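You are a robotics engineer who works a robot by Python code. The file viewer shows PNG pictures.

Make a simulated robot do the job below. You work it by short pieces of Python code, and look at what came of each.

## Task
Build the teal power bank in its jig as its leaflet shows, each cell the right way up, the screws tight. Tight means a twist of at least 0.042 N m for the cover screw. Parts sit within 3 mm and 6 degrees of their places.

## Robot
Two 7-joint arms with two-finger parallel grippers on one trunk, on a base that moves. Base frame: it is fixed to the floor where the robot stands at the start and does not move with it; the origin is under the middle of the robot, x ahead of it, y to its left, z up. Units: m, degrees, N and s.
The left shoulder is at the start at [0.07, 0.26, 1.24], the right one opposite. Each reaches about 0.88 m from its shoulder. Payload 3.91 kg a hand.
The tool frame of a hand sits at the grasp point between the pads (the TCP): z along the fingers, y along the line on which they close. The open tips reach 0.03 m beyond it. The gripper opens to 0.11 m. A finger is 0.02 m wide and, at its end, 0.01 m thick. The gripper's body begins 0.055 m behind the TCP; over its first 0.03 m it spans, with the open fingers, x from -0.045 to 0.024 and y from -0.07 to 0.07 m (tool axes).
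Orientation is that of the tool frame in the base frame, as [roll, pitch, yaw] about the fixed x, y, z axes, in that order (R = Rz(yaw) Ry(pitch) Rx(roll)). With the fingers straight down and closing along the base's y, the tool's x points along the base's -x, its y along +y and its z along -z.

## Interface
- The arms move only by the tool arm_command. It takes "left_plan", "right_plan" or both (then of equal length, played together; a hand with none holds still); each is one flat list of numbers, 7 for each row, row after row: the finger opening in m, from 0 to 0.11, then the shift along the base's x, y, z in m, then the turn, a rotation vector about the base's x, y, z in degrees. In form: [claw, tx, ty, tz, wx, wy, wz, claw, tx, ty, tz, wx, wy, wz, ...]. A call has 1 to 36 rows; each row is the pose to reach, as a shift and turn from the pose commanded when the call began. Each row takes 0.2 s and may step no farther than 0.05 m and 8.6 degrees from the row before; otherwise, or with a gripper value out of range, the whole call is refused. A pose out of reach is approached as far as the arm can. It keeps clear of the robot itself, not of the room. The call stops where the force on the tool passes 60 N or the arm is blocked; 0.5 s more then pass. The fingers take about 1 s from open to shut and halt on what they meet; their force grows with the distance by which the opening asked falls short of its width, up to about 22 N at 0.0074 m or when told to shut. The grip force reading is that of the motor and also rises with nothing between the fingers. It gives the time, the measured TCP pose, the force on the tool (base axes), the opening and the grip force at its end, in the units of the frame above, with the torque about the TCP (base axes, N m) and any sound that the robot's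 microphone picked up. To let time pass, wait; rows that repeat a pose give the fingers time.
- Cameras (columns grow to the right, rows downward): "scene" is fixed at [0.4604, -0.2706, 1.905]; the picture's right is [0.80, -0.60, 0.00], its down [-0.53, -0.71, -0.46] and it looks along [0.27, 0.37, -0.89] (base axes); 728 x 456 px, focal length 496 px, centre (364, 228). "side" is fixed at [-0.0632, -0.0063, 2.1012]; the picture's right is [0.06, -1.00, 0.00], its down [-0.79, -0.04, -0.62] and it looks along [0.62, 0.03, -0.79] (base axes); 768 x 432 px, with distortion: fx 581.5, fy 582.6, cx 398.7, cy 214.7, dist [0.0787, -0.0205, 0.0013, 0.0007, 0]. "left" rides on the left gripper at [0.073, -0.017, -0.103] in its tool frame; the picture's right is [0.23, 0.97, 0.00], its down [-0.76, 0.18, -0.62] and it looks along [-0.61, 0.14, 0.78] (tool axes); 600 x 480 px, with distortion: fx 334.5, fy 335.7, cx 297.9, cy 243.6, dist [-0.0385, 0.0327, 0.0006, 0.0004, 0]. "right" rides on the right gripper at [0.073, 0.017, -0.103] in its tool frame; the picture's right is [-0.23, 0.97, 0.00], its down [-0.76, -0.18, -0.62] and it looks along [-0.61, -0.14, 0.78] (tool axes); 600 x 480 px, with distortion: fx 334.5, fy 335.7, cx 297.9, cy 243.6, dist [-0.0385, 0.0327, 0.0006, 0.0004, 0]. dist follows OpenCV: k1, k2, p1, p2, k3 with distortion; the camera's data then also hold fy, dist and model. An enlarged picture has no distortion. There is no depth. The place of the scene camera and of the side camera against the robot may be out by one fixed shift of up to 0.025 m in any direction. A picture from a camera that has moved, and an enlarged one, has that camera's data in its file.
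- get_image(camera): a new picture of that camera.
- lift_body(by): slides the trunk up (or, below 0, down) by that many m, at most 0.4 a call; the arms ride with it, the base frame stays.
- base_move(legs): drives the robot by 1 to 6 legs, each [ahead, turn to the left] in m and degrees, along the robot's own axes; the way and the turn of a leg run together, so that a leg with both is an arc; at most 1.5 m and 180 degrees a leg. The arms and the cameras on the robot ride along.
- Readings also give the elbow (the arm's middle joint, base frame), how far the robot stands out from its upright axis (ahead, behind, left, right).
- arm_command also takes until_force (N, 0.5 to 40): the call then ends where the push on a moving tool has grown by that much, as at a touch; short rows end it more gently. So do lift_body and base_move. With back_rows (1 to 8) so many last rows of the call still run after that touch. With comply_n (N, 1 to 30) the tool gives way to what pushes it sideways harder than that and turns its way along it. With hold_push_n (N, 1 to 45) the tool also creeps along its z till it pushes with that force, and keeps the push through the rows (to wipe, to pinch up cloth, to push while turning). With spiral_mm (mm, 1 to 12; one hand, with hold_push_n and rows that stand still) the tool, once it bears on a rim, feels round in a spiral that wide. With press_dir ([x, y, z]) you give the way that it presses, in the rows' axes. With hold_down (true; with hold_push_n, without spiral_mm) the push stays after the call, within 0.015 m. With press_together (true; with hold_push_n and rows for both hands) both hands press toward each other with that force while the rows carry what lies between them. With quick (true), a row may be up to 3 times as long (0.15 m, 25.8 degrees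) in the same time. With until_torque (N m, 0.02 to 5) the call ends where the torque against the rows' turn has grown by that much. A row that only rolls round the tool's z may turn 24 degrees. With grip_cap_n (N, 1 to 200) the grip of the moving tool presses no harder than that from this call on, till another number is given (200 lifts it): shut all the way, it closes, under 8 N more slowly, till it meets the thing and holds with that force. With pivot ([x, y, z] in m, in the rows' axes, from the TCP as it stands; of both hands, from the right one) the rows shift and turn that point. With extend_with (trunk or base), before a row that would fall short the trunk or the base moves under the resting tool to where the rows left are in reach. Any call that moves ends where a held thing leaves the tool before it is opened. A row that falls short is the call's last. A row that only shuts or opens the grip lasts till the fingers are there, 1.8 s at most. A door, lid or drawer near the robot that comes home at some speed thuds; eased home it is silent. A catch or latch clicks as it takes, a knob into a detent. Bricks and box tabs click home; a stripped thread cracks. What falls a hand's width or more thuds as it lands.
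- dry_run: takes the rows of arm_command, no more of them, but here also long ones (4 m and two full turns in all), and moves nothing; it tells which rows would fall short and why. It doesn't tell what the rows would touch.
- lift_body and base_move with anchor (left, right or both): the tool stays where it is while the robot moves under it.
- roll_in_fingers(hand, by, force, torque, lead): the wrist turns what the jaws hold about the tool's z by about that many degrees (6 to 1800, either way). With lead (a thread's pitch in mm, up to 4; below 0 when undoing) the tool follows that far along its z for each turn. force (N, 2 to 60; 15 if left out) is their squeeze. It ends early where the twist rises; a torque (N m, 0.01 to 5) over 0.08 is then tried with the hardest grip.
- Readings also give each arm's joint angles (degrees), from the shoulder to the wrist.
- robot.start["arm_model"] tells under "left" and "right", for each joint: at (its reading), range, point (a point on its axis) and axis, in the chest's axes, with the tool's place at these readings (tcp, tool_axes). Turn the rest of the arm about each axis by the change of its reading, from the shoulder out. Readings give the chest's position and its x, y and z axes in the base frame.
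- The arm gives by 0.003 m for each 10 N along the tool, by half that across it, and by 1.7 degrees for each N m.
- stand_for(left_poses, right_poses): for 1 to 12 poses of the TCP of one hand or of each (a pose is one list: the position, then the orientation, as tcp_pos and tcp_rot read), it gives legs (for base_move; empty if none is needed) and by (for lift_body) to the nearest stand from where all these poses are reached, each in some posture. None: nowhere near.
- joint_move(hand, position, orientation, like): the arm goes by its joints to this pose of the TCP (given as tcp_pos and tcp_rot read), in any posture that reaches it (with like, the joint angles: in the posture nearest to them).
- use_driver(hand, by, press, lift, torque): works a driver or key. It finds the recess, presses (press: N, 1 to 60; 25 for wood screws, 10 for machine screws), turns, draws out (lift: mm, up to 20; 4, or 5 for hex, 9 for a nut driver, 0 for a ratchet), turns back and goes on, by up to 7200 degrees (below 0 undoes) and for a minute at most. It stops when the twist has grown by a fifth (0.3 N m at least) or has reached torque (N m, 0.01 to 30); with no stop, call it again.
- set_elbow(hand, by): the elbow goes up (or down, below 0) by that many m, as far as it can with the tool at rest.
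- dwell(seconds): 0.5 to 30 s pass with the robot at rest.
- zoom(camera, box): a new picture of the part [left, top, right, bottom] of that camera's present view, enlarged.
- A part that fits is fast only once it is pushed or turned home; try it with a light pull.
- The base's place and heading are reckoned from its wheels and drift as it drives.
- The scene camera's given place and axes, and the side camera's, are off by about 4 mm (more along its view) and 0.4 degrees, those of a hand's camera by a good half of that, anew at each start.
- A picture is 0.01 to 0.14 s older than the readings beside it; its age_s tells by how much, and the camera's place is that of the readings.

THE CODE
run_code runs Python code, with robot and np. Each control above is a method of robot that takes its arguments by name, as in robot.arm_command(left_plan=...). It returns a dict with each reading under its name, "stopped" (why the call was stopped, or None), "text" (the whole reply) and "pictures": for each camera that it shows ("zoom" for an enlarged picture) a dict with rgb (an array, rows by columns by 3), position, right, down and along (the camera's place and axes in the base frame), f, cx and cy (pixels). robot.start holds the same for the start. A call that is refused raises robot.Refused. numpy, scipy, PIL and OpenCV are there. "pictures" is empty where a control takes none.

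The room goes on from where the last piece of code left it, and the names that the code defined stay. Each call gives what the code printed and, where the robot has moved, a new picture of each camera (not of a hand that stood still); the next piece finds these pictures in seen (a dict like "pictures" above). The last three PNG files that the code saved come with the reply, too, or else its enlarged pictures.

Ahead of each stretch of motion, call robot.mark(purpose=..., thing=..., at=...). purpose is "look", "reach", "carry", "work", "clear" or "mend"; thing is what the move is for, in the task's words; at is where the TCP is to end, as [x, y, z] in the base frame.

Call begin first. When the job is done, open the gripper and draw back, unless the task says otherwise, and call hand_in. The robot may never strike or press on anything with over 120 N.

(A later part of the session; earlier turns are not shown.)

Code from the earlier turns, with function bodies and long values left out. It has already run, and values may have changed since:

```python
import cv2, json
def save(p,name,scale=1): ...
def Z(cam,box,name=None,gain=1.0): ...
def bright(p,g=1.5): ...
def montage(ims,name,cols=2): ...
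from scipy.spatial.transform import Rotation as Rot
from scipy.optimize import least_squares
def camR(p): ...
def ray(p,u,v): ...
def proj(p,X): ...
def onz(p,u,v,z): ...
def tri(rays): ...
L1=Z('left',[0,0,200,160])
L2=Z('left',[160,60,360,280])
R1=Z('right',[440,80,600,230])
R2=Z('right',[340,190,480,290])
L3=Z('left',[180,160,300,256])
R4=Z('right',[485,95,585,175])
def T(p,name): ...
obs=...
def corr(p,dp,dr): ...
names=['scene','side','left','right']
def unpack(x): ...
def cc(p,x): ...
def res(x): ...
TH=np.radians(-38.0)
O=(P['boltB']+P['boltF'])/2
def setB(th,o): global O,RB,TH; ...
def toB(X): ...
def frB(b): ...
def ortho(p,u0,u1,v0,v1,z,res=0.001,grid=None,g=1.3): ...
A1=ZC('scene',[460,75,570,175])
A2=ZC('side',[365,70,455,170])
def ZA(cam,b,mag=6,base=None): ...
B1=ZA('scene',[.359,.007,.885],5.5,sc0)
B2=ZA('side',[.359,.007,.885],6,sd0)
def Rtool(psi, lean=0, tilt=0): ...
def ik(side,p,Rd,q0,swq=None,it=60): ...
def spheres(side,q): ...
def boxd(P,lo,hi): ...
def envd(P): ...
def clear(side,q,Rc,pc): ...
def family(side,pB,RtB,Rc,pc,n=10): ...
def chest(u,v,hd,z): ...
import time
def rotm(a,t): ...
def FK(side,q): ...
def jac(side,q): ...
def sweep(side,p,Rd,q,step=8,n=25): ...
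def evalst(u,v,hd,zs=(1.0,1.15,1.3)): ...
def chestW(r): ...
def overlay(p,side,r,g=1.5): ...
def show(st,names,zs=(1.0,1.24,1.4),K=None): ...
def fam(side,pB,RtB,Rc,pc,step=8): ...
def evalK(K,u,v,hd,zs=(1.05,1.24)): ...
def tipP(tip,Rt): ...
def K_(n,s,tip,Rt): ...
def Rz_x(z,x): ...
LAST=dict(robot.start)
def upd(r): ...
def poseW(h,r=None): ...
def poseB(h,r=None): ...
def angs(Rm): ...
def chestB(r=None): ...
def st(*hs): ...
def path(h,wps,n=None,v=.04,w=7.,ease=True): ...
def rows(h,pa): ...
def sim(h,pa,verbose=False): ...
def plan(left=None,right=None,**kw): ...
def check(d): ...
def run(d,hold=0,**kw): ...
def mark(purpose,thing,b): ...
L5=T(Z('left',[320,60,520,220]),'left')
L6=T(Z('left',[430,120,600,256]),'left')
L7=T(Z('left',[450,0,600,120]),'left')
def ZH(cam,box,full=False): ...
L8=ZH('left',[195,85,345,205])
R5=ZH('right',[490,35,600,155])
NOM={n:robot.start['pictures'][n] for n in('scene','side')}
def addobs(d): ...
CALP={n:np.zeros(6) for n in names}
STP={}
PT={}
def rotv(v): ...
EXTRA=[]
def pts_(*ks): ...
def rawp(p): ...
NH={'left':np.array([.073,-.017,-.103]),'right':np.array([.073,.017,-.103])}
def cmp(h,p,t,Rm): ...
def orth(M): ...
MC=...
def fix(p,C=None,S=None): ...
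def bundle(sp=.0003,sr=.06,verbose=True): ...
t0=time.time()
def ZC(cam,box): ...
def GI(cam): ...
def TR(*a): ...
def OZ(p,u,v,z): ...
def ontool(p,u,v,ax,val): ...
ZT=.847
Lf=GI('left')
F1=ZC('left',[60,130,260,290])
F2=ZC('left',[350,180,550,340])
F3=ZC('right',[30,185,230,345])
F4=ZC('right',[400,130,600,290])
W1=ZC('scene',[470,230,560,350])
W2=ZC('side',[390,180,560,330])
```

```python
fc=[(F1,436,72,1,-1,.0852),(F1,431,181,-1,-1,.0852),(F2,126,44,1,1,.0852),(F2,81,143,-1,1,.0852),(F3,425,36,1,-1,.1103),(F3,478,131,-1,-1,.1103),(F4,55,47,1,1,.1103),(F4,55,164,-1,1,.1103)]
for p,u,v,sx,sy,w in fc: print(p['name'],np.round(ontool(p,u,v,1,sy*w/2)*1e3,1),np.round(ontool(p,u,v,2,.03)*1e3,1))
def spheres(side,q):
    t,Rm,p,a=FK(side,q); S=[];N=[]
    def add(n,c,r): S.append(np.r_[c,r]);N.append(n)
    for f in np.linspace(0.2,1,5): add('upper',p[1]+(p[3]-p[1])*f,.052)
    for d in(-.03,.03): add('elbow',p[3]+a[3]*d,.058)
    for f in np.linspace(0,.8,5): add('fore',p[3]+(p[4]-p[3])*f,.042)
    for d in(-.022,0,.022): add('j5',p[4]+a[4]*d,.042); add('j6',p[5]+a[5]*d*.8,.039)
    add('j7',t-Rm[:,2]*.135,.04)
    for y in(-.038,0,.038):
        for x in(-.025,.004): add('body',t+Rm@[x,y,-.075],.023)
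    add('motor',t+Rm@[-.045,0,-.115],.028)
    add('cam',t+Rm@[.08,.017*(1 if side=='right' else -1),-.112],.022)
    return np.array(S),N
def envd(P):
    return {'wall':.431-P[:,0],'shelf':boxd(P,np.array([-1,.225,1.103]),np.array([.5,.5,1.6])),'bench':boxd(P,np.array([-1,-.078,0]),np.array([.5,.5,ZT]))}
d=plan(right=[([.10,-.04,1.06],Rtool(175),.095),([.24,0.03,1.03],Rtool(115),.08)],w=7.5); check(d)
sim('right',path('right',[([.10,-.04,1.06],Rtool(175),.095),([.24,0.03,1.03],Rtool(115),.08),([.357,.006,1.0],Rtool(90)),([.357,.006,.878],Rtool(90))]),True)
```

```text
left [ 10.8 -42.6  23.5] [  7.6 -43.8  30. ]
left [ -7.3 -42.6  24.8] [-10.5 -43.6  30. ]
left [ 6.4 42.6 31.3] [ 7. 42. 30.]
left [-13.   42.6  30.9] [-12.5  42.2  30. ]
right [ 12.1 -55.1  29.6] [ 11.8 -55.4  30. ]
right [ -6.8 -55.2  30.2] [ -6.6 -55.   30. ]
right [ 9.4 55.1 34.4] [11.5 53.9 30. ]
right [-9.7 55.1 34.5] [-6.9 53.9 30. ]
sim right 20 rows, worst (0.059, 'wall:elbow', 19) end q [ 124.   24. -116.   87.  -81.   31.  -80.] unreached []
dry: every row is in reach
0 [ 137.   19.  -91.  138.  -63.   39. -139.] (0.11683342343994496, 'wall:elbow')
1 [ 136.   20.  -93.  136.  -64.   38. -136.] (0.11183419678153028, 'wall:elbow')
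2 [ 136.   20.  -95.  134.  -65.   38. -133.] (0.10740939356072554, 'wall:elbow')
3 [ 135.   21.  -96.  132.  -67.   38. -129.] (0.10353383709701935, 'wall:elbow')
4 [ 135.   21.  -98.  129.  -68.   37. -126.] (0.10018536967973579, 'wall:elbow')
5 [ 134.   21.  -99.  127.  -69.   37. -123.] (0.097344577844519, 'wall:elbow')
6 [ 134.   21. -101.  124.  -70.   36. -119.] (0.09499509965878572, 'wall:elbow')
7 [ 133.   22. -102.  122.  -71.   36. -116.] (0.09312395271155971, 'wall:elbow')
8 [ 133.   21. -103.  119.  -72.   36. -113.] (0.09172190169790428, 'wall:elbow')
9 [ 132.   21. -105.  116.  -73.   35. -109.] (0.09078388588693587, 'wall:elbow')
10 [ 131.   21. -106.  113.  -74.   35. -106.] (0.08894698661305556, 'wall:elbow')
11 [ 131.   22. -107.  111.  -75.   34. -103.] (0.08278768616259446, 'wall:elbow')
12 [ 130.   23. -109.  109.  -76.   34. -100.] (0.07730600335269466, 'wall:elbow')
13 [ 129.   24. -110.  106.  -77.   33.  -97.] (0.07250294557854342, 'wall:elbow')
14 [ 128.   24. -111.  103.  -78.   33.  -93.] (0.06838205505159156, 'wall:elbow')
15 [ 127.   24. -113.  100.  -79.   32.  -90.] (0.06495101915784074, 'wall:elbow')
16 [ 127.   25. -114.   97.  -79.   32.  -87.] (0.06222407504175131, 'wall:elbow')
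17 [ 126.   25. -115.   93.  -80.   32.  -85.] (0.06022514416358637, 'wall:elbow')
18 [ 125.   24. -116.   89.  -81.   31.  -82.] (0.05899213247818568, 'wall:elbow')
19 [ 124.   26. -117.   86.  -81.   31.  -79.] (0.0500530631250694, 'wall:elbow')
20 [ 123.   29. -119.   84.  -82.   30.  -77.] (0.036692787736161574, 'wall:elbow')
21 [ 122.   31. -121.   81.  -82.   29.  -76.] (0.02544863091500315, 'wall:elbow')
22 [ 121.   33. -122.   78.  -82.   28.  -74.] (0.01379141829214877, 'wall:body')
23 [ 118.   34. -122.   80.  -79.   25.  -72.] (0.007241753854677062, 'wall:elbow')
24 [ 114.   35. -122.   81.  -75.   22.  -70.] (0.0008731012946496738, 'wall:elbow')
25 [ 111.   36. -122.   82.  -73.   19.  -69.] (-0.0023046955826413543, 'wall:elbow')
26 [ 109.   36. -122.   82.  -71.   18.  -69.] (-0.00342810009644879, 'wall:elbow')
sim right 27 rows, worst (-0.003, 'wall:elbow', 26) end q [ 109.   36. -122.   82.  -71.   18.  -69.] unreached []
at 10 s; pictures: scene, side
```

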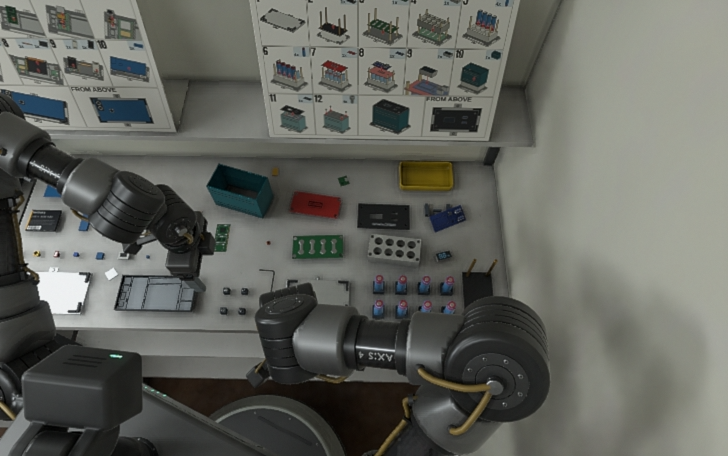

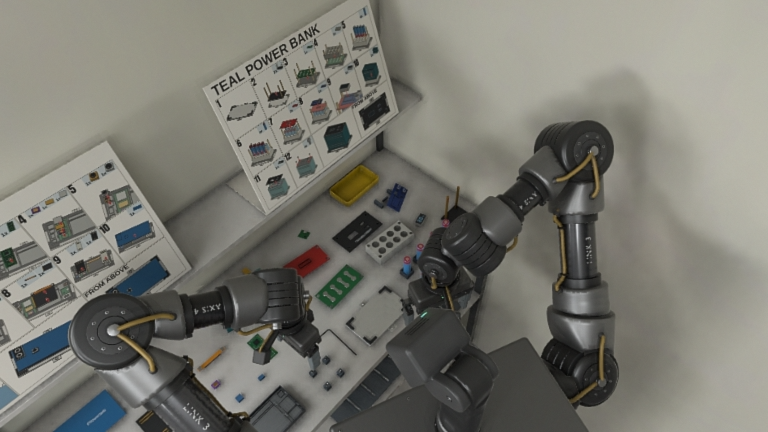

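```python
mark('reach','base plate',[.357,.006,.878])
d=plan(right=[([.11,-.05,1.06],Rtool(175),.095),([.29,0.015,1.02],Rtool(100),.08)],w=7.8)
r=run(d); st('right')
print(toB(r['right_elbow']))
```

```text
right tcp [ 288.4   15.  1017.3] tip [288.3  15.  987.3] psi/lean/tilt [100.    0.    0.2] w 0.0799 g 0.0 F [-0.6, 0.0, -0.4] M [0.01, -0.02, 0.02] 
   q [128.4, 27.1, -128.2, 87.7, -73.1, 34.4, -69.5] clr 0.045 wall:elbow
   t 15.2 stopped None chest [-0.209 -0.391  1.109]
[ 0.3095 -0.23    1.3106]
at 15 s; pictures: scene, right, side
```

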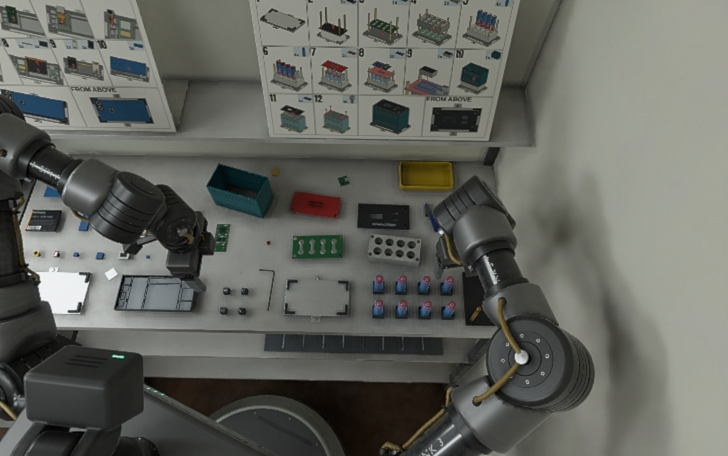

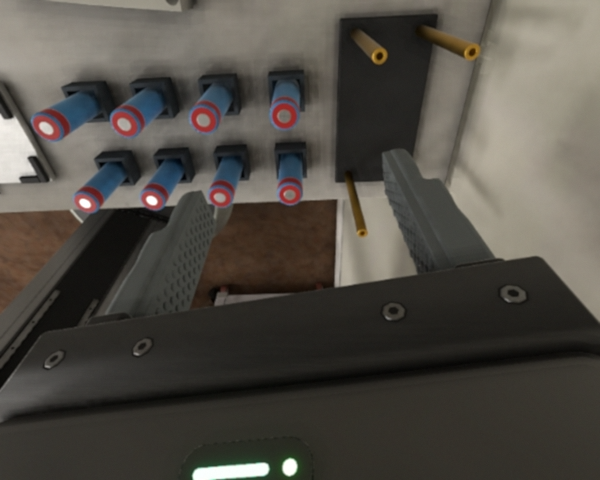

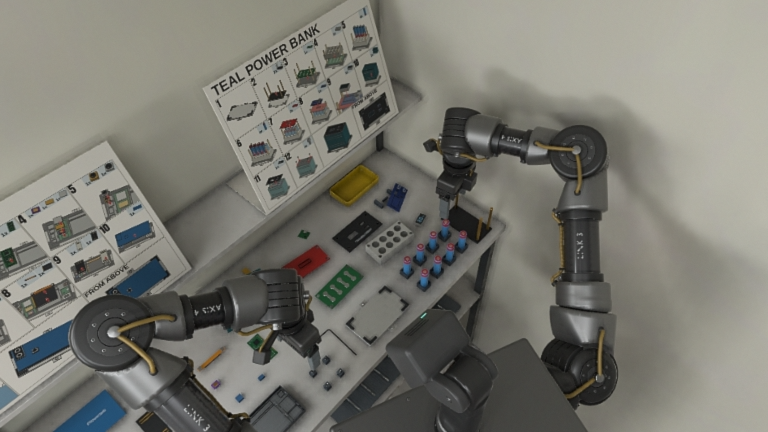

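```python
def samp(p,XW,sig=.7):
    if '_sm' not in p: p['_sm']=cv2.GaussianBlur(p['rgb'].astype(np.float32),(0,0),sig)
    px=proj(p,XW.reshape(-1,3)).astype(np.float32)-.5
    n=len(px);pad=(-n)%1000;px=np.vstack([px,np.zeros((pad,2),np.float32)]).reshape(-1,1000,2)
    o=cv2.remap(p['_sm'],px[...,0],px[...,1],cv2.INTER_LINEAR,borderMode=cv2.BORDER_REPLICATE).reshape(-1,3)[:n]
    return o.reshape(XW.shape[:-1]+(3,))
def circ(p,cW,r,wv=None,search=.002,band=.0007,Rm=None,fixr=False):
    # wv: colour weights; edge = rise of wv.rgb going outward.  None: any change
    Rm=np.eye(3) if Rm is None else Rm
    a=np.linspace(0,2*np.pi,48,endpoint=False);D=np.stack([np.cos(a),np.sin(a)],1);E=Rm[:,:2].T
    def sc(dI): return np.linalg.norm(dI,axis=-1) if wv is None else dI@np.array(wv,float)
    g=np.arange(-search,search+1e-9,max(search/8,.0002));G=np.stack(np.meshgrid(g,g),-1).reshape(-1,2)
    e=min(.0005,r*.3)
    s=sc(samp(p,cW+(G[:,None]+D[None]*(r+e))@E)-samp(p,cW+(G[:,None]+D[None]*(r-e))@E))
    s=np.sign(s)*np.sqrt(np.abs(s));c=G[np.argmax(s.mean(1))];rr=r
    for it in range(2):
        t=np.linspace(rr-band,rr+band,29);I=samp(p,cW+(c+D[:,None]*t[None,:,None])@E)
        gr=sc(I[:,2:]-I[:,:-2]);k=np.argmax(gr,1);wgt=np.maximum(gr-gr.max(1,keepdims=True)*.7,0)*(np.abs(np.arange(27)[None]-k[:,None])<6)
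        rad=(wgt*t[1:-1]).sum(1)/np.maximum(wgt.sum(1),1e-9);ok=(gr.max(1)>.3*np.median(gr.max(1)))&(k>0)&(k<26)&(wgt.sum(1)>0)
        if ok.sum()<12: return None
        Q=(c+D*rad[:,None])[ok]
        so=least_squares(lambda x:np.linalg.norm(Q-x[:2],axis=1)-(r if fixr else x[2]),np.r_[c,rr],loss='cauchy',f_scale=1e-4,x_scale=1e-3)
        c=so.x[:2];rr=r if fixr else so.x[2]
    X=cW+c@E
    return dict(X=X,uv=proj(p,X)[0],r=rr,rms=float(np.median(np.abs(so.fun))),n=int(ok.sum()),Rm=Rm)
def ZW(cam,XW,mag=6,base=None):
    p0=base if base is not None else GI(cam); H,W=p0['rgb'].shape[:2]
    c=proj(p0,XW)[0]; w,h=W/mag,H/mag
    if not(0<c[0]<W and 0<c[1]<H) or (XW-p0['position'])@p0['along']<0: return None
    l=min(max(c[0]-w/2,0),W-w); t=min(max(c[1]-h/2,0),H-h)
    return ZC(cam,[float(l),float(t),float(l+w),float(t+h)])
def ZA(cam,b,mag=6,base=None): return ZW(cam,frB(np.array(b,float)),mag,base)
def thumb(p,c,label='',S=200,g=1.4):
    a=np.linspace(0,2*np.pi,24,endpoint=False);px=proj(p,c['X']+c['r']*np.stack([np.cos(a),np.sin(a)],1)@c['Rm'][:,:2].T)
    R_=np.abs(px-c['uv']).max()*2.0;k=S/(2*R_);M=np.array([[k,0,S/2-k*(c['uv'][0]-.5)-.5],[0,k,S/2-k*(c['uv'][1]-.5)-.5]])
    im=cv2.warpAffine(bright(p,g),M,(S,S),flags=cv2.INTER_CUBIC)
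    for q in (px-c['uv'])*k+S/2: cv2.circle(im,(int(q[0]),int(q[1])),1,(0,255,0),-1)
    cv2.putText(im,label,(2,14),0,.45,(255,255,0),1);return im
RED=[1,-.7,-.7]
LM={**{'c%d'%i:(.0042,RED) for i in range(8)},**{k:(.003,[-1,-.3,.8]) for k in('pBL','pBR','pFL','pFR')},**{k:(.006,[-1,.5,-.5]) for k in('gp0B','gp0F','gp3B','gp3F')},'boltF':(.0035,None),'boltB':(.0035,None),'orange':(.003,[1,0,-1])}
def grab(cam,ks,mag=6,search=.002,sig=1.0):
    b=GI(cam);out={};ims=[]
    for k in ks:
        p=ZW(cam,PT[k],mag,b)
        if p is None: continue
        c=circ(p,PT[k],LM[k][0],LM[k][1],search)
        if c is None: print(k,'not found');continue
        p['sig']=sig;out[k]=[(p,*c['uv'])];ims.append(thumb(p,c,cam[:2]+' '+k))
        print(cam,k,'d',np.round((toB(c['X'])-toB(PT[k]))[:2]*1e3,2),'r %.2f rms %.2f n %d'%(c['r']*1e3,c['rms']*1e3,c['n']))
    return out,ims
g1,i1=grab('right',['c%d'%i for i in range(8)]+['pBL','pBR','pFL'],4,.003,1.2)
g2,i2=grab('scene',['c%d'%i for i in range(8)]+['boltF','boltB','gp0B','gp0F','gp3B','gp3F'],8,.001,.7)
g3,i3=grab('side',['c%d'%i for i in range(8)]+['boltF','boltB','gp0B','gp0F','gp3B','gp3F'],8,.001,.7)
montage(i1+i2+i3,'a.png',8)
def padzoom(h):
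    b=GI(h);t,Rm=b['toolc'];w=LAST[h+'_width'];return [(ZW(h,t+Rm@[0,sy*w/2,.03],6,b),sy,w) for sy in(-1,1)]
PZ=padzoom('left')+padzoom('right');montage([bright(p[0],1.6) for p in PZ],'b.png')
```

```text
right c0 d [-3.52  2.65] r 3.92 rms 0.02 n 48
right c1 d [-4.06  0.77] r 4.15 rms 0.22 n 31
right c2 d [-4.06  0.28] r 4.30 rms 0.26 n 24
right c3 d [-4.3   0.59] r 4.02 rms 0.19 n 29
right c4 d [-4.59  2.4 ] r 3.87 rms 0.02 n 48
right c5 d [-5.21  2.31] r 3.88 rms 0.01 n 48
right c6 d [-5.77  1.43] r 4.01 rms 0.01 n 48
right c7 d [-5.73  1.25] r 4.05 rms 0.01 n 13
right pBL d [-1.32  0.53] r 2.98 rms 0.24 n 43
right pBR d [-1.36  1.49] r 3.10 rms 0.24 n 37
right pFL d [-2.11 -0.23] r 2.78 rms 0.13 n 45
scene c0 d [ 0.1 -0.3] r 4.07 rms 0.03 n 48
scene c1 d [ 0.09 -0.1 ] r 4.05 rms 0.03 n 48
scene c2 d [-0.06 -0.08] r 4.06 rms 0.02 n 48
scene c3 d [-0.01  0.03] r 4.07 rms 0.04 n 48
scene c4 d [ 0.02 -0.19] r 4.05 rms 0.02 n 48
scene c5 d [-0.11 -0.02] r 4.04 rms 0.03 n 48
scene c6 d [-0.07 -0.12] r 4.03 rms 0.03 n 48
scene c7 d [-0.02 -0.09] r 4.04 rms 0.04 n 48
scene boltF d [ 0.46 -0.6 ] r 3.85 rms 0.05 n 34
scene boltB d [0.39 0.24] r 3.69 rms 0.08 n 46
scene gp0B d [-0.01 -0.48] r 6.07 rms 0.04 n 45
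scene gp0F d [-0.06  0.02] r 6.06 rms 0.04 n 41
scene gp3B d [ 0.01 -0.34] r 6.09 rms 0.03 n 43
scene gp3F d [-0.05 -0.08] r 6.07 rms 0.04 n 41
side c0 d [-0.8  -0.49] r 4.05 rms 0.03 n 48
side c1 d [-0.69 -0.27] r 4.04 rms 0.04 n 48
side c2 d [-0.15 -0.22] r 4.04 rms 0.04 n 48
side c3 d [ 0.04 -0.09] r 4.03 rms 0.04 n 48
side c4 d [-0.3  -0.36] r 4.05 rms 0.05 n 48
side c5 d [-0.34 -0.17] r 4.05 rms 0.03 n 48
side c6 d [-0.15 -0.25] r 4.03 rms 0.04 n 48
side c7 d [-0.09 -0.23] r 4.06 rms 0.05 n 48
side boltF d [ 0.14 -0.82] r 3.78 rms 0.08 n 45
side boltB d [0.06 0.08] r 3.72 rms 0.09 n 46
side gp0B d [-0.1  -0.41] r 6.07 rms 0.04 n 41
side gp0F d [-0.17 -0.05] r 6.06 rms 0.03 n 42
side gp3B d [-0.08 -0.43] r 6.09 rms 0.06 n 41
side gp3F d [-0.1  -0.14] r 6.06 rms 0.05 n 42
at 15 s; pictures: a.png, b.png
```

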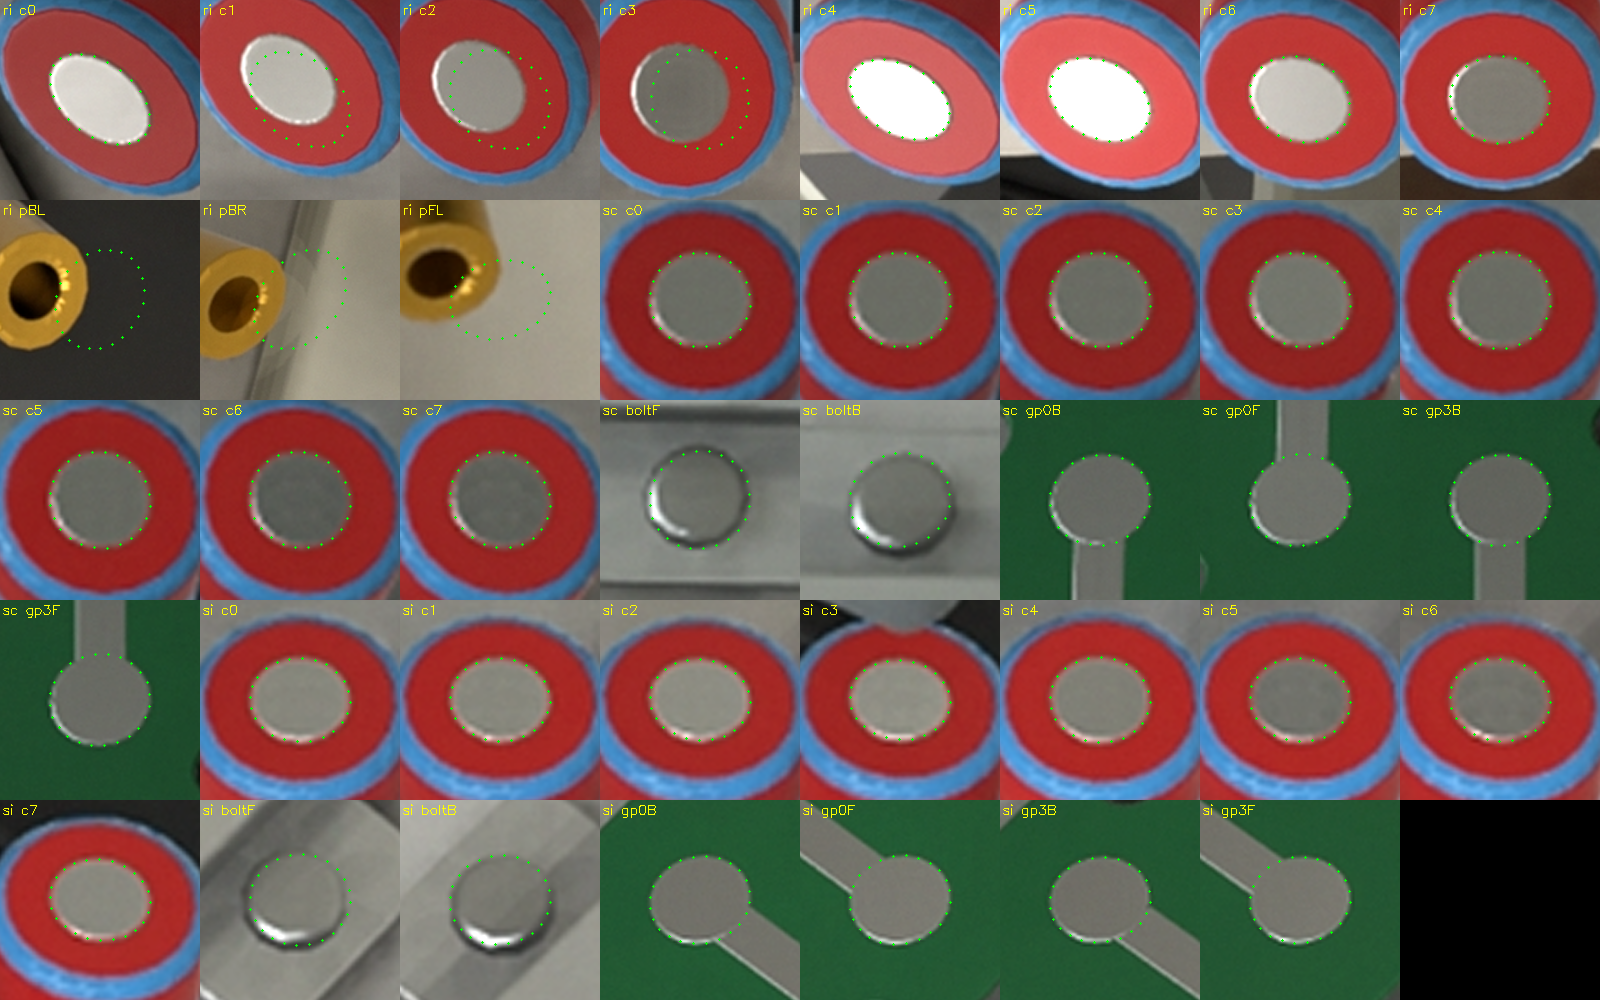

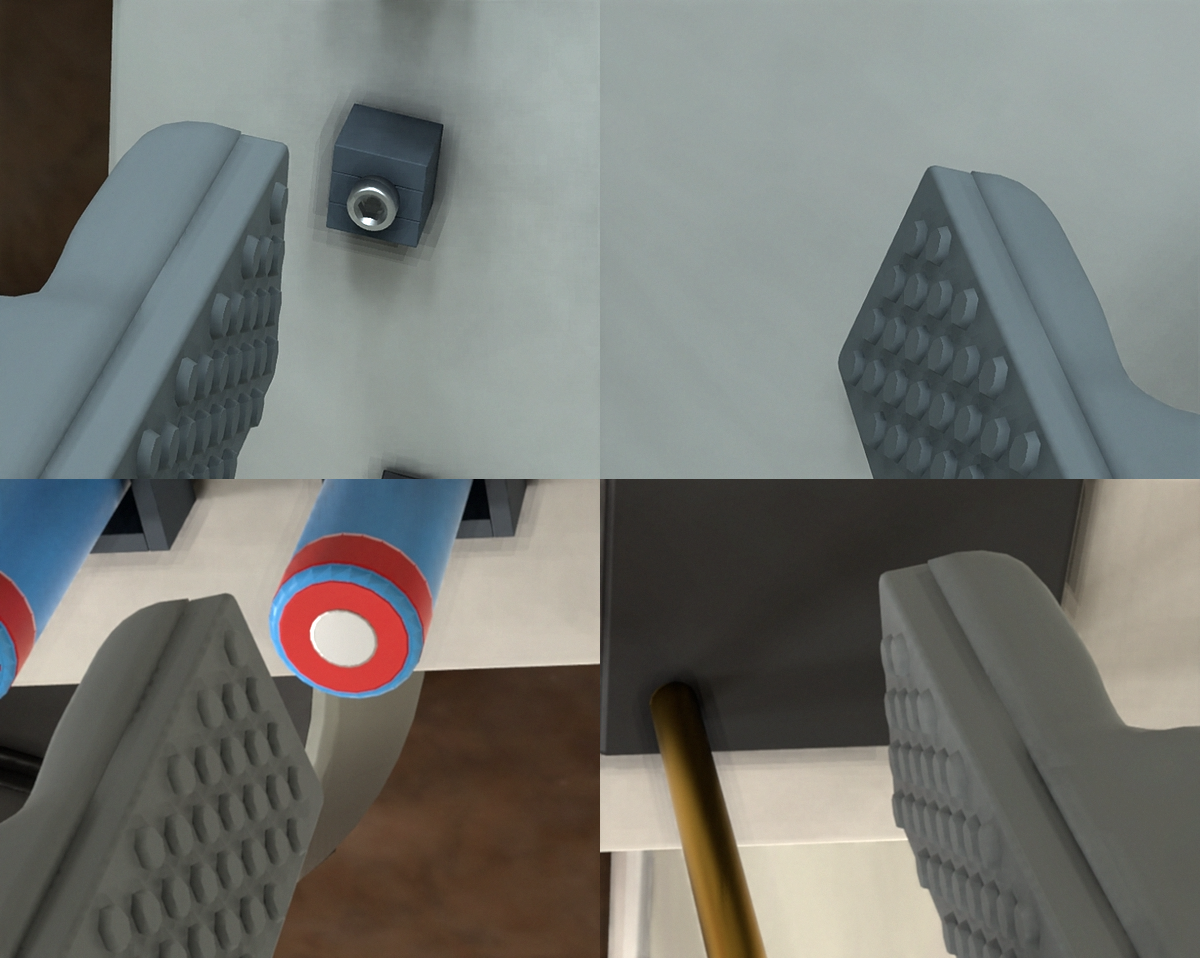

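```python
import inspect
for k in('pBL','pBR','pFL','pFR'): LM[k]=(.0016,[1,.7,0])
for i in range(8): LM['c%d'%i]=(.004,RED)
def circ2(p,cW,r,wv,search):
    if search>.002:
        best=None
        a=np.linspace(0,2*np.pi,32,endpoint=False);D=np.stack([np.cos(a),np.sin(a),0*a],1)
        g=np.arange(-search,search,.0003);G=np.stack(list(np.meshgrid(g,g))+[np.zeros((len(g),len(g)))],-1).reshape(-1,3)
        e=min(.0005,r*.3);dI=samp(p,cW+G[:,None]+D*(r+e))-samp(p,cW+G[:,None]+D*(r-e))
        s=np.linalg.norm(dI,axis=-1) if wv is None else dI@np.array(wv,float)
        cW=cW+G[np.argmax((np.sign(s)*np.sqrt(np.abs(s))).mean(1))];search=.0008
    return circ(p,cW,r,wv,search,band=min(.0007,r*.3))
def grab(cam,ks,mag=6,search=.002,sig=1.0,quiet=False):
    b=GI(cam);out={};ims=[]
    for k in ks:
        p=ZW(cam,PT[k],mag,b)
        if p is None: continue
        c=circ2(p,PT[k],LM[k][0],LM[k][1],search)
        if c is None: print(k,'not found');continue
        p['sig']=sig;out[k]=[(p,*c['uv'])];ims.append(thumb(p,c,cam[:2]+' '+k))
        if not quiet: print(cam,k,'d',np.round((toB(c['X'])-toB(PT[k]))[:2]*1e3,2),'r %.2f rms %.2f n %d'%(c['r']*1e3,c['rms']*1e3,c['n']))
    return out,ims
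g1,i1=grab('right',['c%d'%i for i in range(8)]+['pBL','pBR','pFL'],4,.008,1.2)
montage(i1,'a.png',6)
for k in ['c%d'%i for i in range(8)]+['gp0B','gp0F','gp3B','gp3F']:
    obs[k]=[o for o in obs[k] if o[0]['name'] not in NOM]+g2[k]+g3[k]
for k in('boltF','boltB'): obs[k]=[o for o in obs[k] if o[0]['name'] not in NOM]+g2[k]+g3[k]
for k in ['c%d'%i for i in range(8)]+['gp0B','gp0F','gp3B','gp3F']:
    for o in obs[k]:
        if o[0]['name'] in NOM: o[0]['sig']=.4
addobs(g1)
PADOBS=[(PZ[0][0],289,143,1,-1,.0852,3),(PZ[0][0],277,362,-1,-1,.0852,10),(PZ[1][0],330,165,1,1,.0852,3),(PZ[1][0],236,364,-1,1,.0852,3),
(PZ[2][0],233,113,1,-1,.0799,3),(PZ[2][0],324,314,-1,-1,.0799,3),(PZ[3][0],278,94,1,1,.0799,3),(PZ[3][0],293,336,-1,1,.0799,12),
(F3,425,36,1,-1,.1103,2),(F3,478,131,-1,-1,.1103,2),(F4,55,47,1,1,.1103,2),(F4,55,164,-1,1,.1103,4)]
def camtool(n,C): 
    c=C[n];return NH[n]+MC[n].T@c[:3],rotv(c[3:])@MC[n]
obs['pad']=[(None,)]*0; PT['pad']=np.array([.0097,.0004,.03])
def padres(C,X):
    hw,dy,z=X['pad'];r=[(hw-.0097)/.0005,(dy-.0004)/.0005,(z-.03)/.0004]
    for p,u,v,sx,sy,w,sg in PADOBS:
        o,Cm=camtool(p['name'],C);c=Cm@(np.array([sx*hw,sy*(w/2+dy),z])-o)
        r+=[(c[0]/c[2]*p['f']+p['cx']-u)/sg,(c[1]/c[2]*p['f']+p['cy']-v)/sg]
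    return np.array(r)
EXTRA[:]=[padres]
class AL(list):
    def __len__(s): return 2
obs['pad']=AL()
bundle();print(PT['pad'],np.round(padres(CALP,PT),1))
pts_('boltF','boltB','sFL','sFR','sBL','sBR');pts_('pBL','pBR','pFL','pFR');pts_(*['c%d'%i for i in range(8)]);pts_('gp0B','gp0F','gp3B','gp3F');pts_('shFLb','shFRb','bFL','bFR','keytip');st()
```

```text
right c0 d [-3.52  2.65] r 3.93 rms 0.02 n 48
right c1 d [-4.4   2.51] r 3.96 rms 0.01 n 48
right c2 d [-5.64  1.49] r 4.01 rms 0.01 n 48
right c3 d [-5.9   1.19] r 4.03 rms 0.01 n 48
right c4 d [-4.59  2.4 ] r 3.86 rms 0.02 n 48
right c5 d [-5.22  2.32] r 3.90 rms 0.02 n 48
right c6 d [-5.77  1.43] r 4.01 rms 0.01 n 48
right c7 d [-5.88  1.3 ] r 4.04 rms 0.02 n 48
right pBL d [-5.8   1.28] r 1.74 rms 0.01 n 48
right pBR d [-5.96  1.41] r 1.75 rms 0.01 n 48
right pFL d [-5.71  1.78] r 1.69 rms 0.02 n 48
chi2 142.9 dof 200 O [0.6056 0.086  0.    ] TH -37.67 ep0 [-1.1097  0.8322  0.1513]
scene [  3.92 -11.23  15.42   0.35  -0.07   0.05] +- [2.24 2.23 1.28 0.11 0.12 0.06]
side [-8.18 -6.59 15.48  0.46 -0.09  0.16] +- [2.56 2.74 1.45 0.11 0.1  0.07]
left [ 0.1  -1.03 -2.9  -0.05  0.02  0.02] +- [0.26 0.36 0.77 0.08 0.07 0.06]
right [ 1.49  0.01 -0.01 -0.24 -0.31  0.37] +- [0.23 0.35 0.72 0.09 0.06 0.06]
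stop rms [0.23 0.39 0.34 0.03 0.03 0.05]
[0.0096 0.0003 0.03  ] [-0.3 -0.3  0.1  0.3  0.6 -0.1  1.2  0.1 -0.7  0.8 -1.8  0.1 -0.3  0.6  0.1 -1.1  0.3 -0.1 -0.6 -0.9 -0.  -1.5  1.5  0.4 -0.3  0.2  0.7]
boltF [ -0. -47. 851.]; boltB [ -0.   47.  851.9]; sFL [-200.2  -33.9  866.2]; sFR [-160.2  -33.9  866. ]; sBL [-200.    11.1  866.4]; sBR [-160.    10.9  866.2]; 
pBL [334.3  57.9 940.4]; pBR [378.3  57.4 940.3]; pFL [333.2 -47.8 940.5]; pFR [377.3 -48.3 940.1]; 
c0 [135.1  24.2 913.6]; c1 [185.1  24.  913.6]; c2 [235.   23.7 913.6]; c3 [285.   23.4 913.5]; c4 [134.9 -30.8 913.8]; c5 [184.8 -31.  913.7]; c6 [234.8 -31.3 913.5]; c7 [284.7 -31.5 913.5]; 
gp0B [-43.1 132.6 858.6]; gp0F [-42.  107.4 858.7]; gp3B [ 31.9 135.5 858.6]; gp3F [ 32.9 110.5 858.6]; 
shFLb [-258.7  232.9  849.3]; shFRb [-140.4  197.   848.6]; bFL [268.  165.4 850.2]; bFR [344.2 199.2 850.6]; keytip [-134.4   65.2  849.6]; 
left tcp [-215.3   18.4 1011. ] tip [-215.3   18.5  981. ] psi/lean/tilt [-178.92    0.1    -0.2 ] w 0.0852 g 0.2 F [-0.5, -0.2, -0.4] M [-0.03, 0.01, -0.02] 
   q [133.6, 27.0, -108.1, 135.5, -63.5, 28.6, 134.0] clr 0.073 shelf:elbow
right tcp [ 290.7   13.3 1017.3] tip [290.6  13.3 987.3] psi/lean/tilt [99.77  0.    0.2 ] w 0.0799 g 0.0 F [-0.6, 0.0, -0.4] M [0.01, -0.02, 0.02] 
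   q [128.4, 27.1, -128.2, 87.7, -73.1, 34.4, -69.5] clr 0.043 wall:elbow
   t 15.2 stopped None chest [-0.208 -0.39   1.109]
at 15 s; pictures: a.png
```

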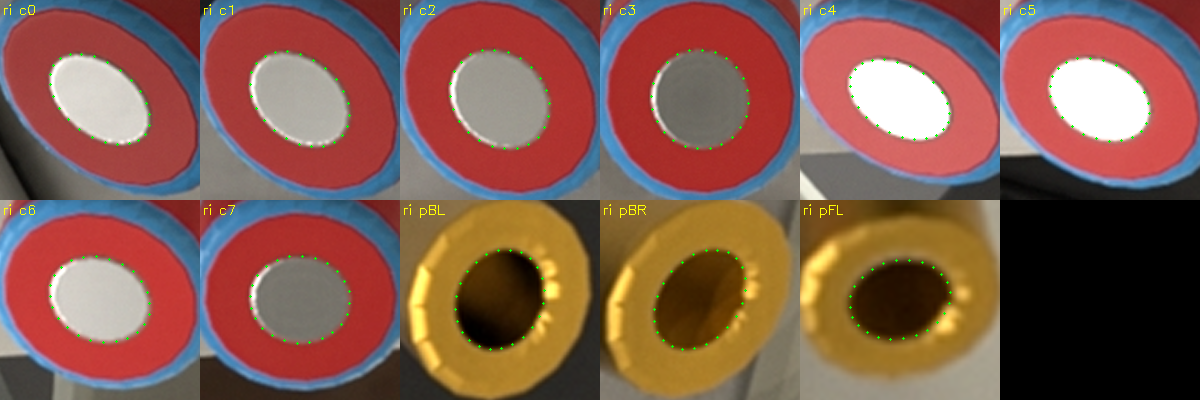

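```python
ZT=.8485; FROZEN=True
dd=PT['c3']+PT['c7']-PT['c0']-PT['c4']; setB(np.arctan2(dd[1],dd[0]),O); print(np.degrees(TH),O)
J1=ZA('scene',[0,0,.855],8);J2=ZA('side',[0,0,.855],5.5)
def orthoG(p,u0,u1,v0,v1,z,res=.0002,grid=.01,g=1.4): return ortho(fix(p),u0,u1,v0,v1,z,res,grid,g)
montage([orthoG(J1,-.08,.08,-.06,.06,.8575),orthoG(J2,-.08,.08,-.06,.06,.8575)],'a.png')
Q1=ZA('right',[.356,.005,.852],2.2)
montage([orthoG(Q1,.31,.40,-.07,.08,.8525,g=1.6),orthoG(B1,.31,.40,-.07,.08,.8525,g=1.8),orthoG(B2,.31,.40,-.07,.08,.8525,g=1.8)],'b.png',3)
pts_('boltF','boltB','sFL','sFR','sBL','sBR');pts_('pBL','pBR','pFL','pFR')
```

```text
-37.984034970177326 [0.6056 0.086  0.    ]
boltF [  0.3 -47.  851. ]; boltB [ -0.3  47.  851.9]; sFL [-200.1  -34.9  866.2]; sFR [-160.   -34.8  866. ]; sBL [-200.1   10.   866.4]; sBR [-160.    10.   866.2]; 
pBL [334.   59.7 940.4]; pBR [378.   59.5 940.3]; pFL [333.5 -46.  940.5]; pFR [377.6 -46.2 940.1];
at 15 s; pictures: a.png, b.png
```

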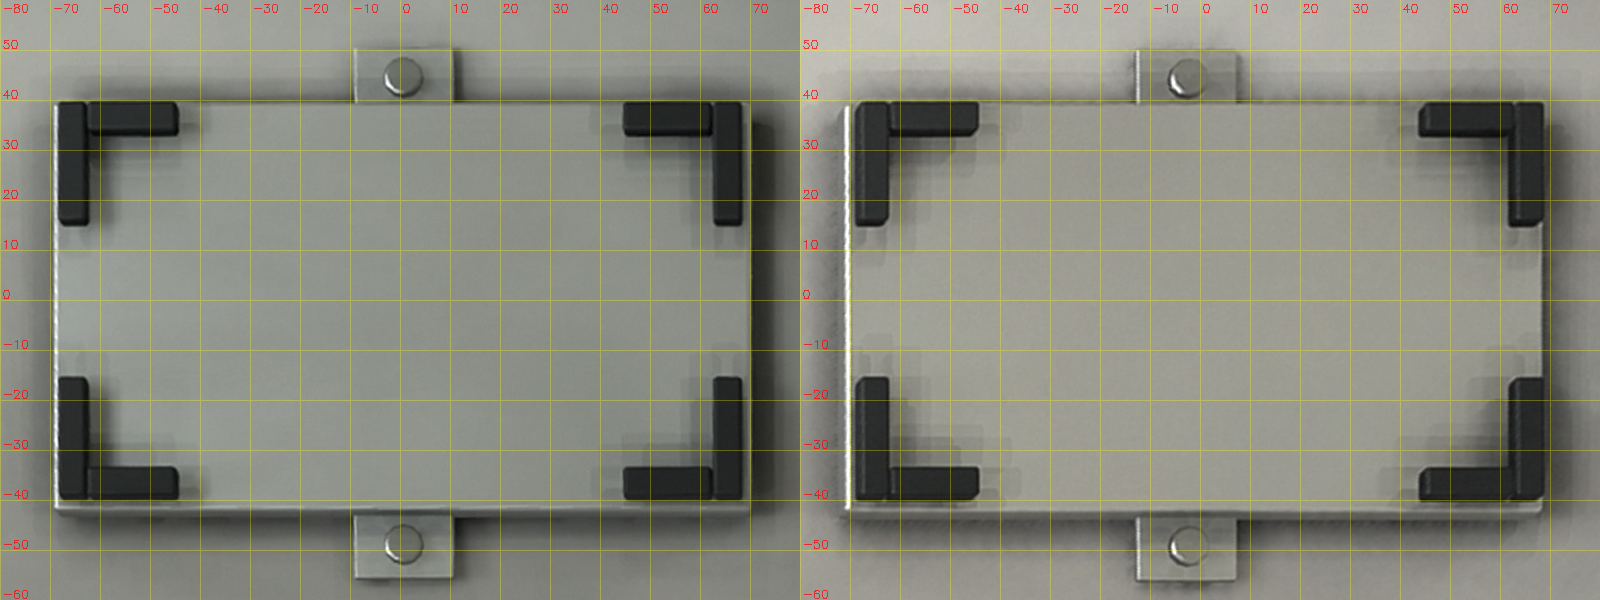

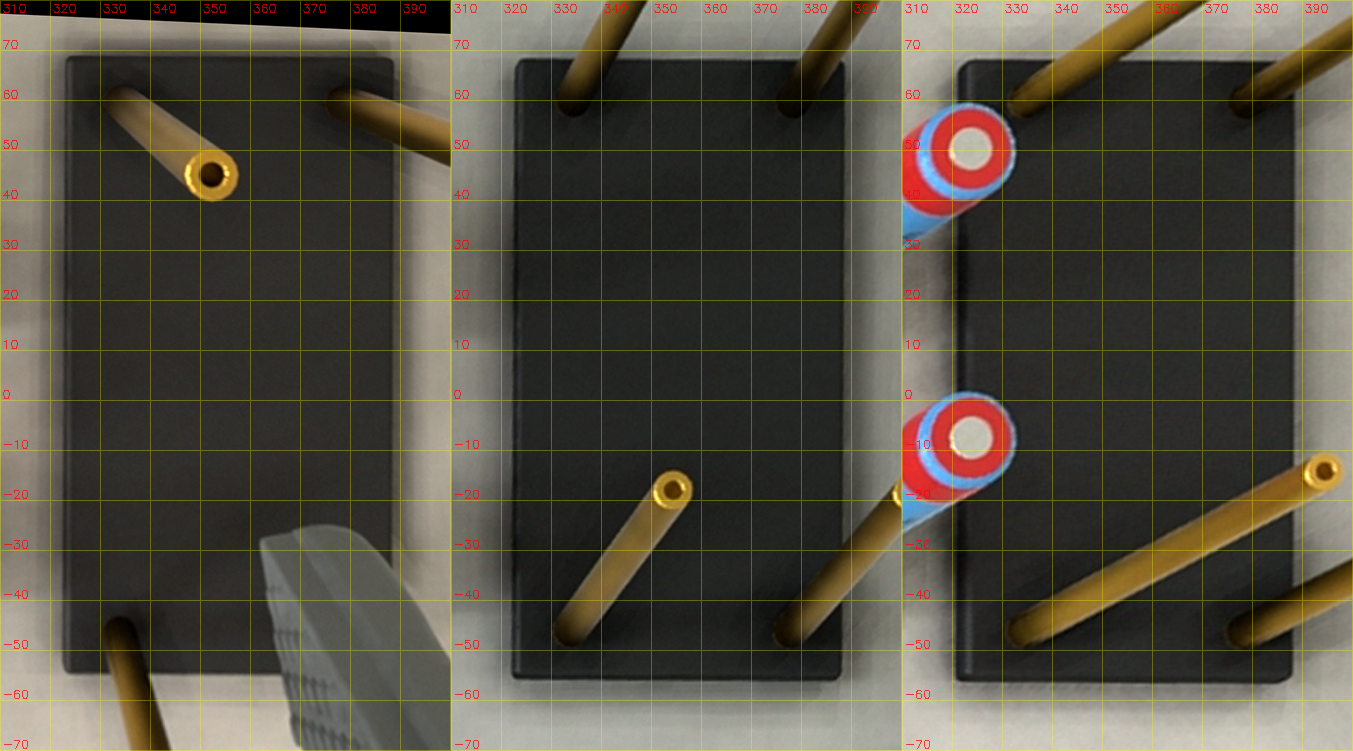

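```python
Rp=Rtool(89.75)
d=plan(right=[([.3558,.0067,.985],Rp,.078),([.3558,.0067,.93],Rp,.078,.03)]); check(d)
sim('right',path('right',[([.3558,.0067,.985],Rp,.078),([.3558,.0067,.879],Rp,.078,.03)]),True)
Rc,pc=chestB();q=np.array(LAST['right_joint angles']);t,Rm,p,a=FK('right',q);print('elbow',Rc@p[3]+pc,Rc@a[3])
show((-.208,-.39,66.2),['plate'],zs=(1.0,1.05,1.11),K=[('plate','right',[.3558,.0067,.879],Rp)])
```

```text
sim right 6 rows, worst (0.008, 'wall:elbow', 5) end q [ 119.   33. -132.   84.  -68.   27.  -66.] unreached []
dry: every row is in reach
0 [ 127.   28. -129.   86.  -73.   34.  -69.] (0.035432297584447096, 'wall:elbow')
1 [ 126.   30. -131.   83.  -73.   33.  -69.] (0.023638840085115513, 'wall:elbow')
2 [ 123.   32. -132.   82.  -71.   31.  -68.] (0.014227988513229449, 'wall:body')
3 [ 120.   32. -132.   83.  -69.   28.  -66.] (0.00951317349737401, 'wall:elbow')
4 [ 117.   33. -132.   84.  -66.   25.  -65.] (0.005002847755085298, 'wall:elbow')
5 [ 115.   33. -132.   84.  -65.   23.  -65.] (0.0024313590060674947, 'wall:elbow')
6 [ 114.   33. -132.   84.  -64.   22.  -64.] (0.001420998351846385, 'wall:elbow')
sim right 7 rows, worst (0.001, 'wall:elbow', 6) end q [ 114.   33. -132.   84.  -64.   22.  -64.] unreached []
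elbow [ 0.3126 -0.2312  1.31  ] [-0.6114 -0.0248  0.791 ]
plate 1.0 5 [122, 32, -126, 79, -78, 30, -72] 14 wall:body | [125, 31, -131, 81, -73, 32, -70] 14 wall:body | [127, 30, -136, 82, -69, 35, -68] 14 wall:body | [130, 27, -146, 84, -59, 39, -63] 14 wall:body
plate 1.05 6 [115, 35, -121, 81, -78, 23, -71] 2 wall:elbow | [117, 34, -126, 82, -74, 25, -69] 6 wall:elbow | [122, 31, -136, 84, -64, 30, -65] 14 wall:body | [126, 28, -146, 86, -55, 33, -60] 14 wall:body
plate 1.11 8 [103, 37, -109, 79, -81, 12, -72] -7 wall:elbow | [108, 36, -120, 82, -73, 17, -69] -4 wall:elbow | [113, 33, -131, 84, -65, 22, -65] 2 wall:elbow | [119, 29, -146, 86, -50, 28, -59] 14 wall:body
at 15 s; pictures: scene, side
```

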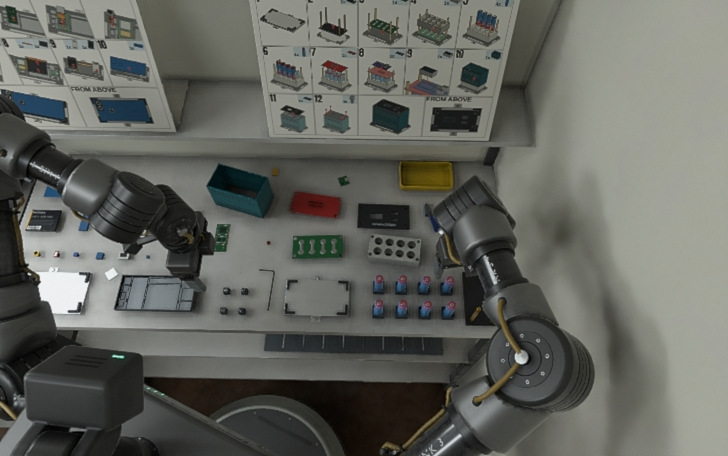

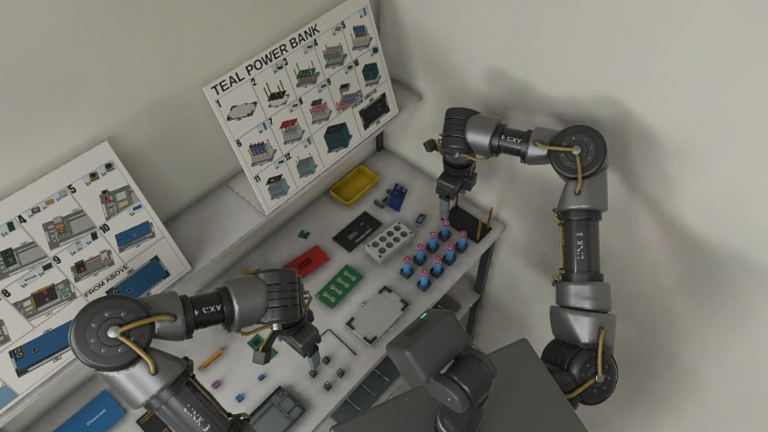

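```python
mark('reach','base plate',[.3558,.0067,.879])
r=run(plan(right=[([.3558,.0067,1.0],Rp,.078)])); st('right')
p,_=poseB('right')
if abs(p[0]-.3558)<.004:
    r=upd(robot.lift_body(by=-0.075)); st()
    sim('right',path('right',[([.3558,.0067,.879],Rp,.078,.03)]))
    g1,i1=grab('right',['pBL','pBR','pFL','pFR','c3','c7'],4,.004,1.2); montage(i1,'a.png',6)
```

```text
right tcp [ 355.4    6.4 1001.4] tip [355.4   6.3 971.4] psi/lean/tilt [89.98  0.1  -0.1 ] w 0.0784 g 0.1 F [-0.2, 0.0, -0.9] M [0.03, 0.0, -0.02] 
   q [126.2, 30.3, -132.1, 80.1, -74.2, 33.8, -70.6] clr 0.014 wall:body
   t 16.6 stopped None chest [-0.206 -0.391  1.109]
left tcp [-214.1   16.8  936.2] tip [-214.    16.9  906.2] psi/lean/tilt [-178.62    0.2    -0.2 ] w 0.0852 g 0.1 F [0.2, 0.1, -0.6] M [0.0, -0.01, -0.02] 
   q [133.5, 27.0, -108.0, 135.5, -63.7, 28.5, 134.1] clr 0.075 shelf:elbow
right tcp [356.3   6.8 927.2] tip [356.4   6.8 897.2] psi/lean/tilt [90.08  0.1  -0.2 ] w 0.0784 g 0.1 F [-0.2, -0.4, 0.8] M [0.03, -0.01, -0.03] 
   q [126.7, 30.1, -133.2, 80.5, -73.2, 34.2, -70.1] clr 0.014 wall:body
   t 18.1 stopped None chest [-0.206 -0.391  1.034]
sim right 4 rows, worst (0.013, 'wall:elbow', 3) end q [ 122.   32. -132.   83.  -69.   29.  -67.] unreached []
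right pBL d [1.42 0.73] r 1.75 rms 0.00 n 48
right pBR d [1.06 0.8 ] r 1.77 rms 0.00 n 48
right pFL d [-3.33 -1.61] r 1.35 rms 0.12 n 44
right pFR d [-2.59 -3.56] r 1.63 rms 0.08 n 41
right c3 d [1.41 0.79] r 3.89 rms 0.01 n 48
right c7 d [2.92 2.14] r 4.24 rms 0.17 n 38
at 18 s; pictures: scene, right, left, side, a.png
```

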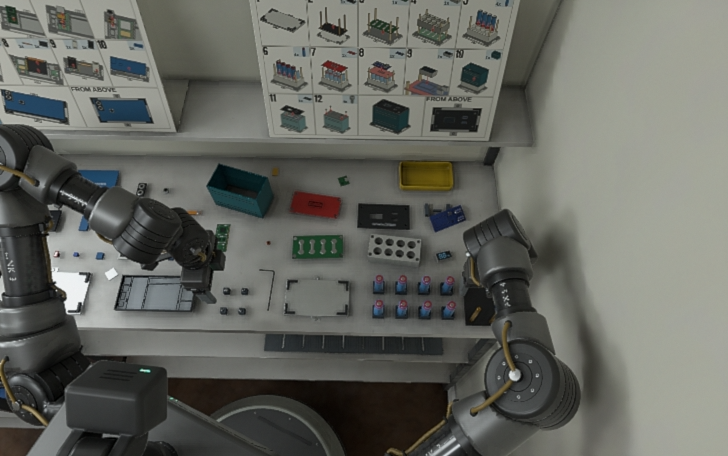

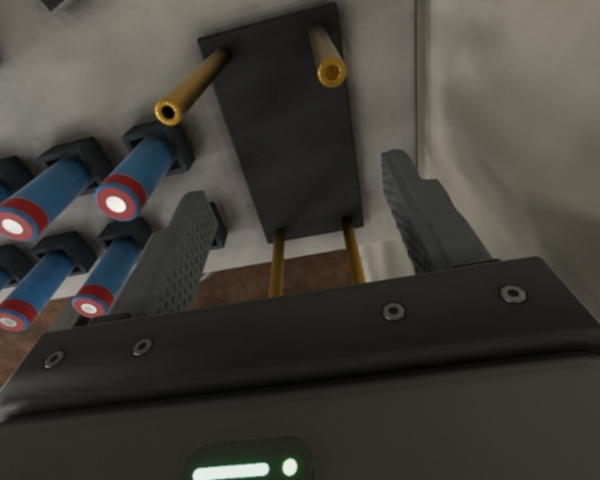

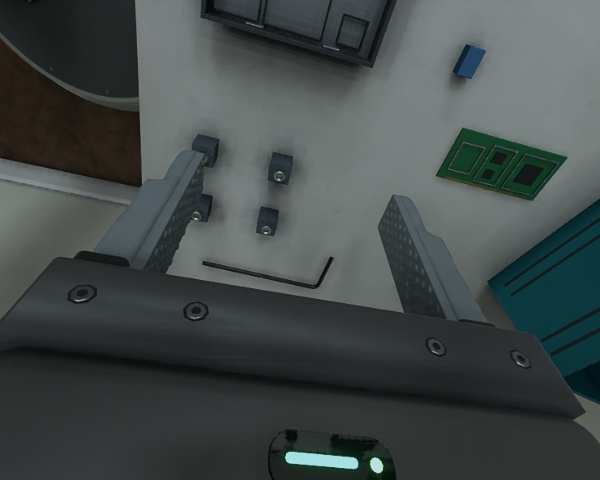

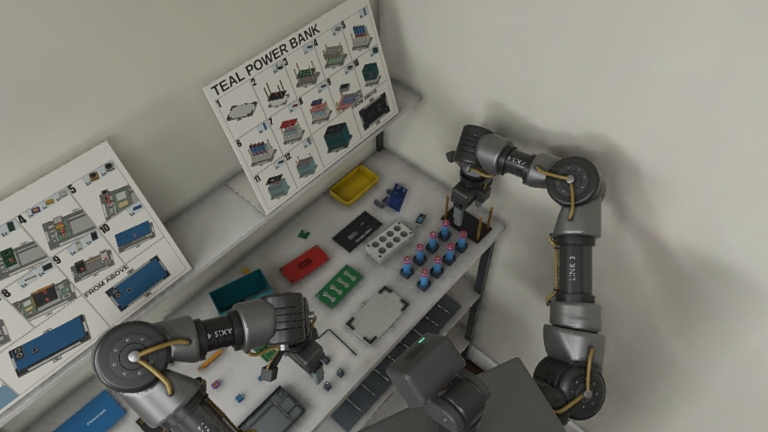

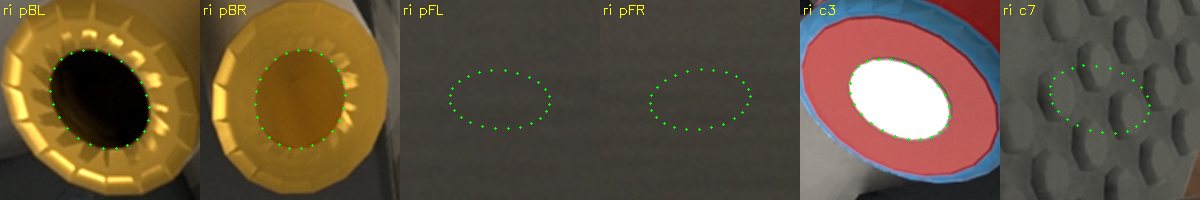

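```python
addobs({k:g1[k] for k in('pBL','pBR','c3')})
g1,i1=grab('right',['c2','c6'],4,.003,1.2)
for k in('sFL','sFR','sBL','sBR'): LM[k]=(.0035,[-1,-1,-1])
g2,i2=grab('left',['sBL','sBR'],5,.003,2.)
La=ZC('left',[240,135,340,245]);Lb=ZC('left',[430,110,580,210])
montage(i1+i2,'a.png',6);montage([bright(La),bright(Lb)],'b.png')
print(LAST['robot x, y, heading'],LAST['chest position'],LAST['chest axes'])
```

```text
right c2 d [1.72 0.72] r 3.90 rms 0.02 n 48
right c6 d [1.71 1.  ] r 3.88 rms 0.02 n 48
left sBL d [ 1.   -0.15] r 3.17 rms 0.04 n 42
left sBR d [ 0.89 -0.12] r 3.20 rms 0.05 n 43
[0.1996, -0.0956, 28.2] [0.2026, -0.0958, 1.034] [[0.8794, 0.476, 0.0005], [-0.476, 0.8794, -0.0001], [-0.0004, -0.0002, 1.0]]
at 18 s; pictures: a.png, b.png
```

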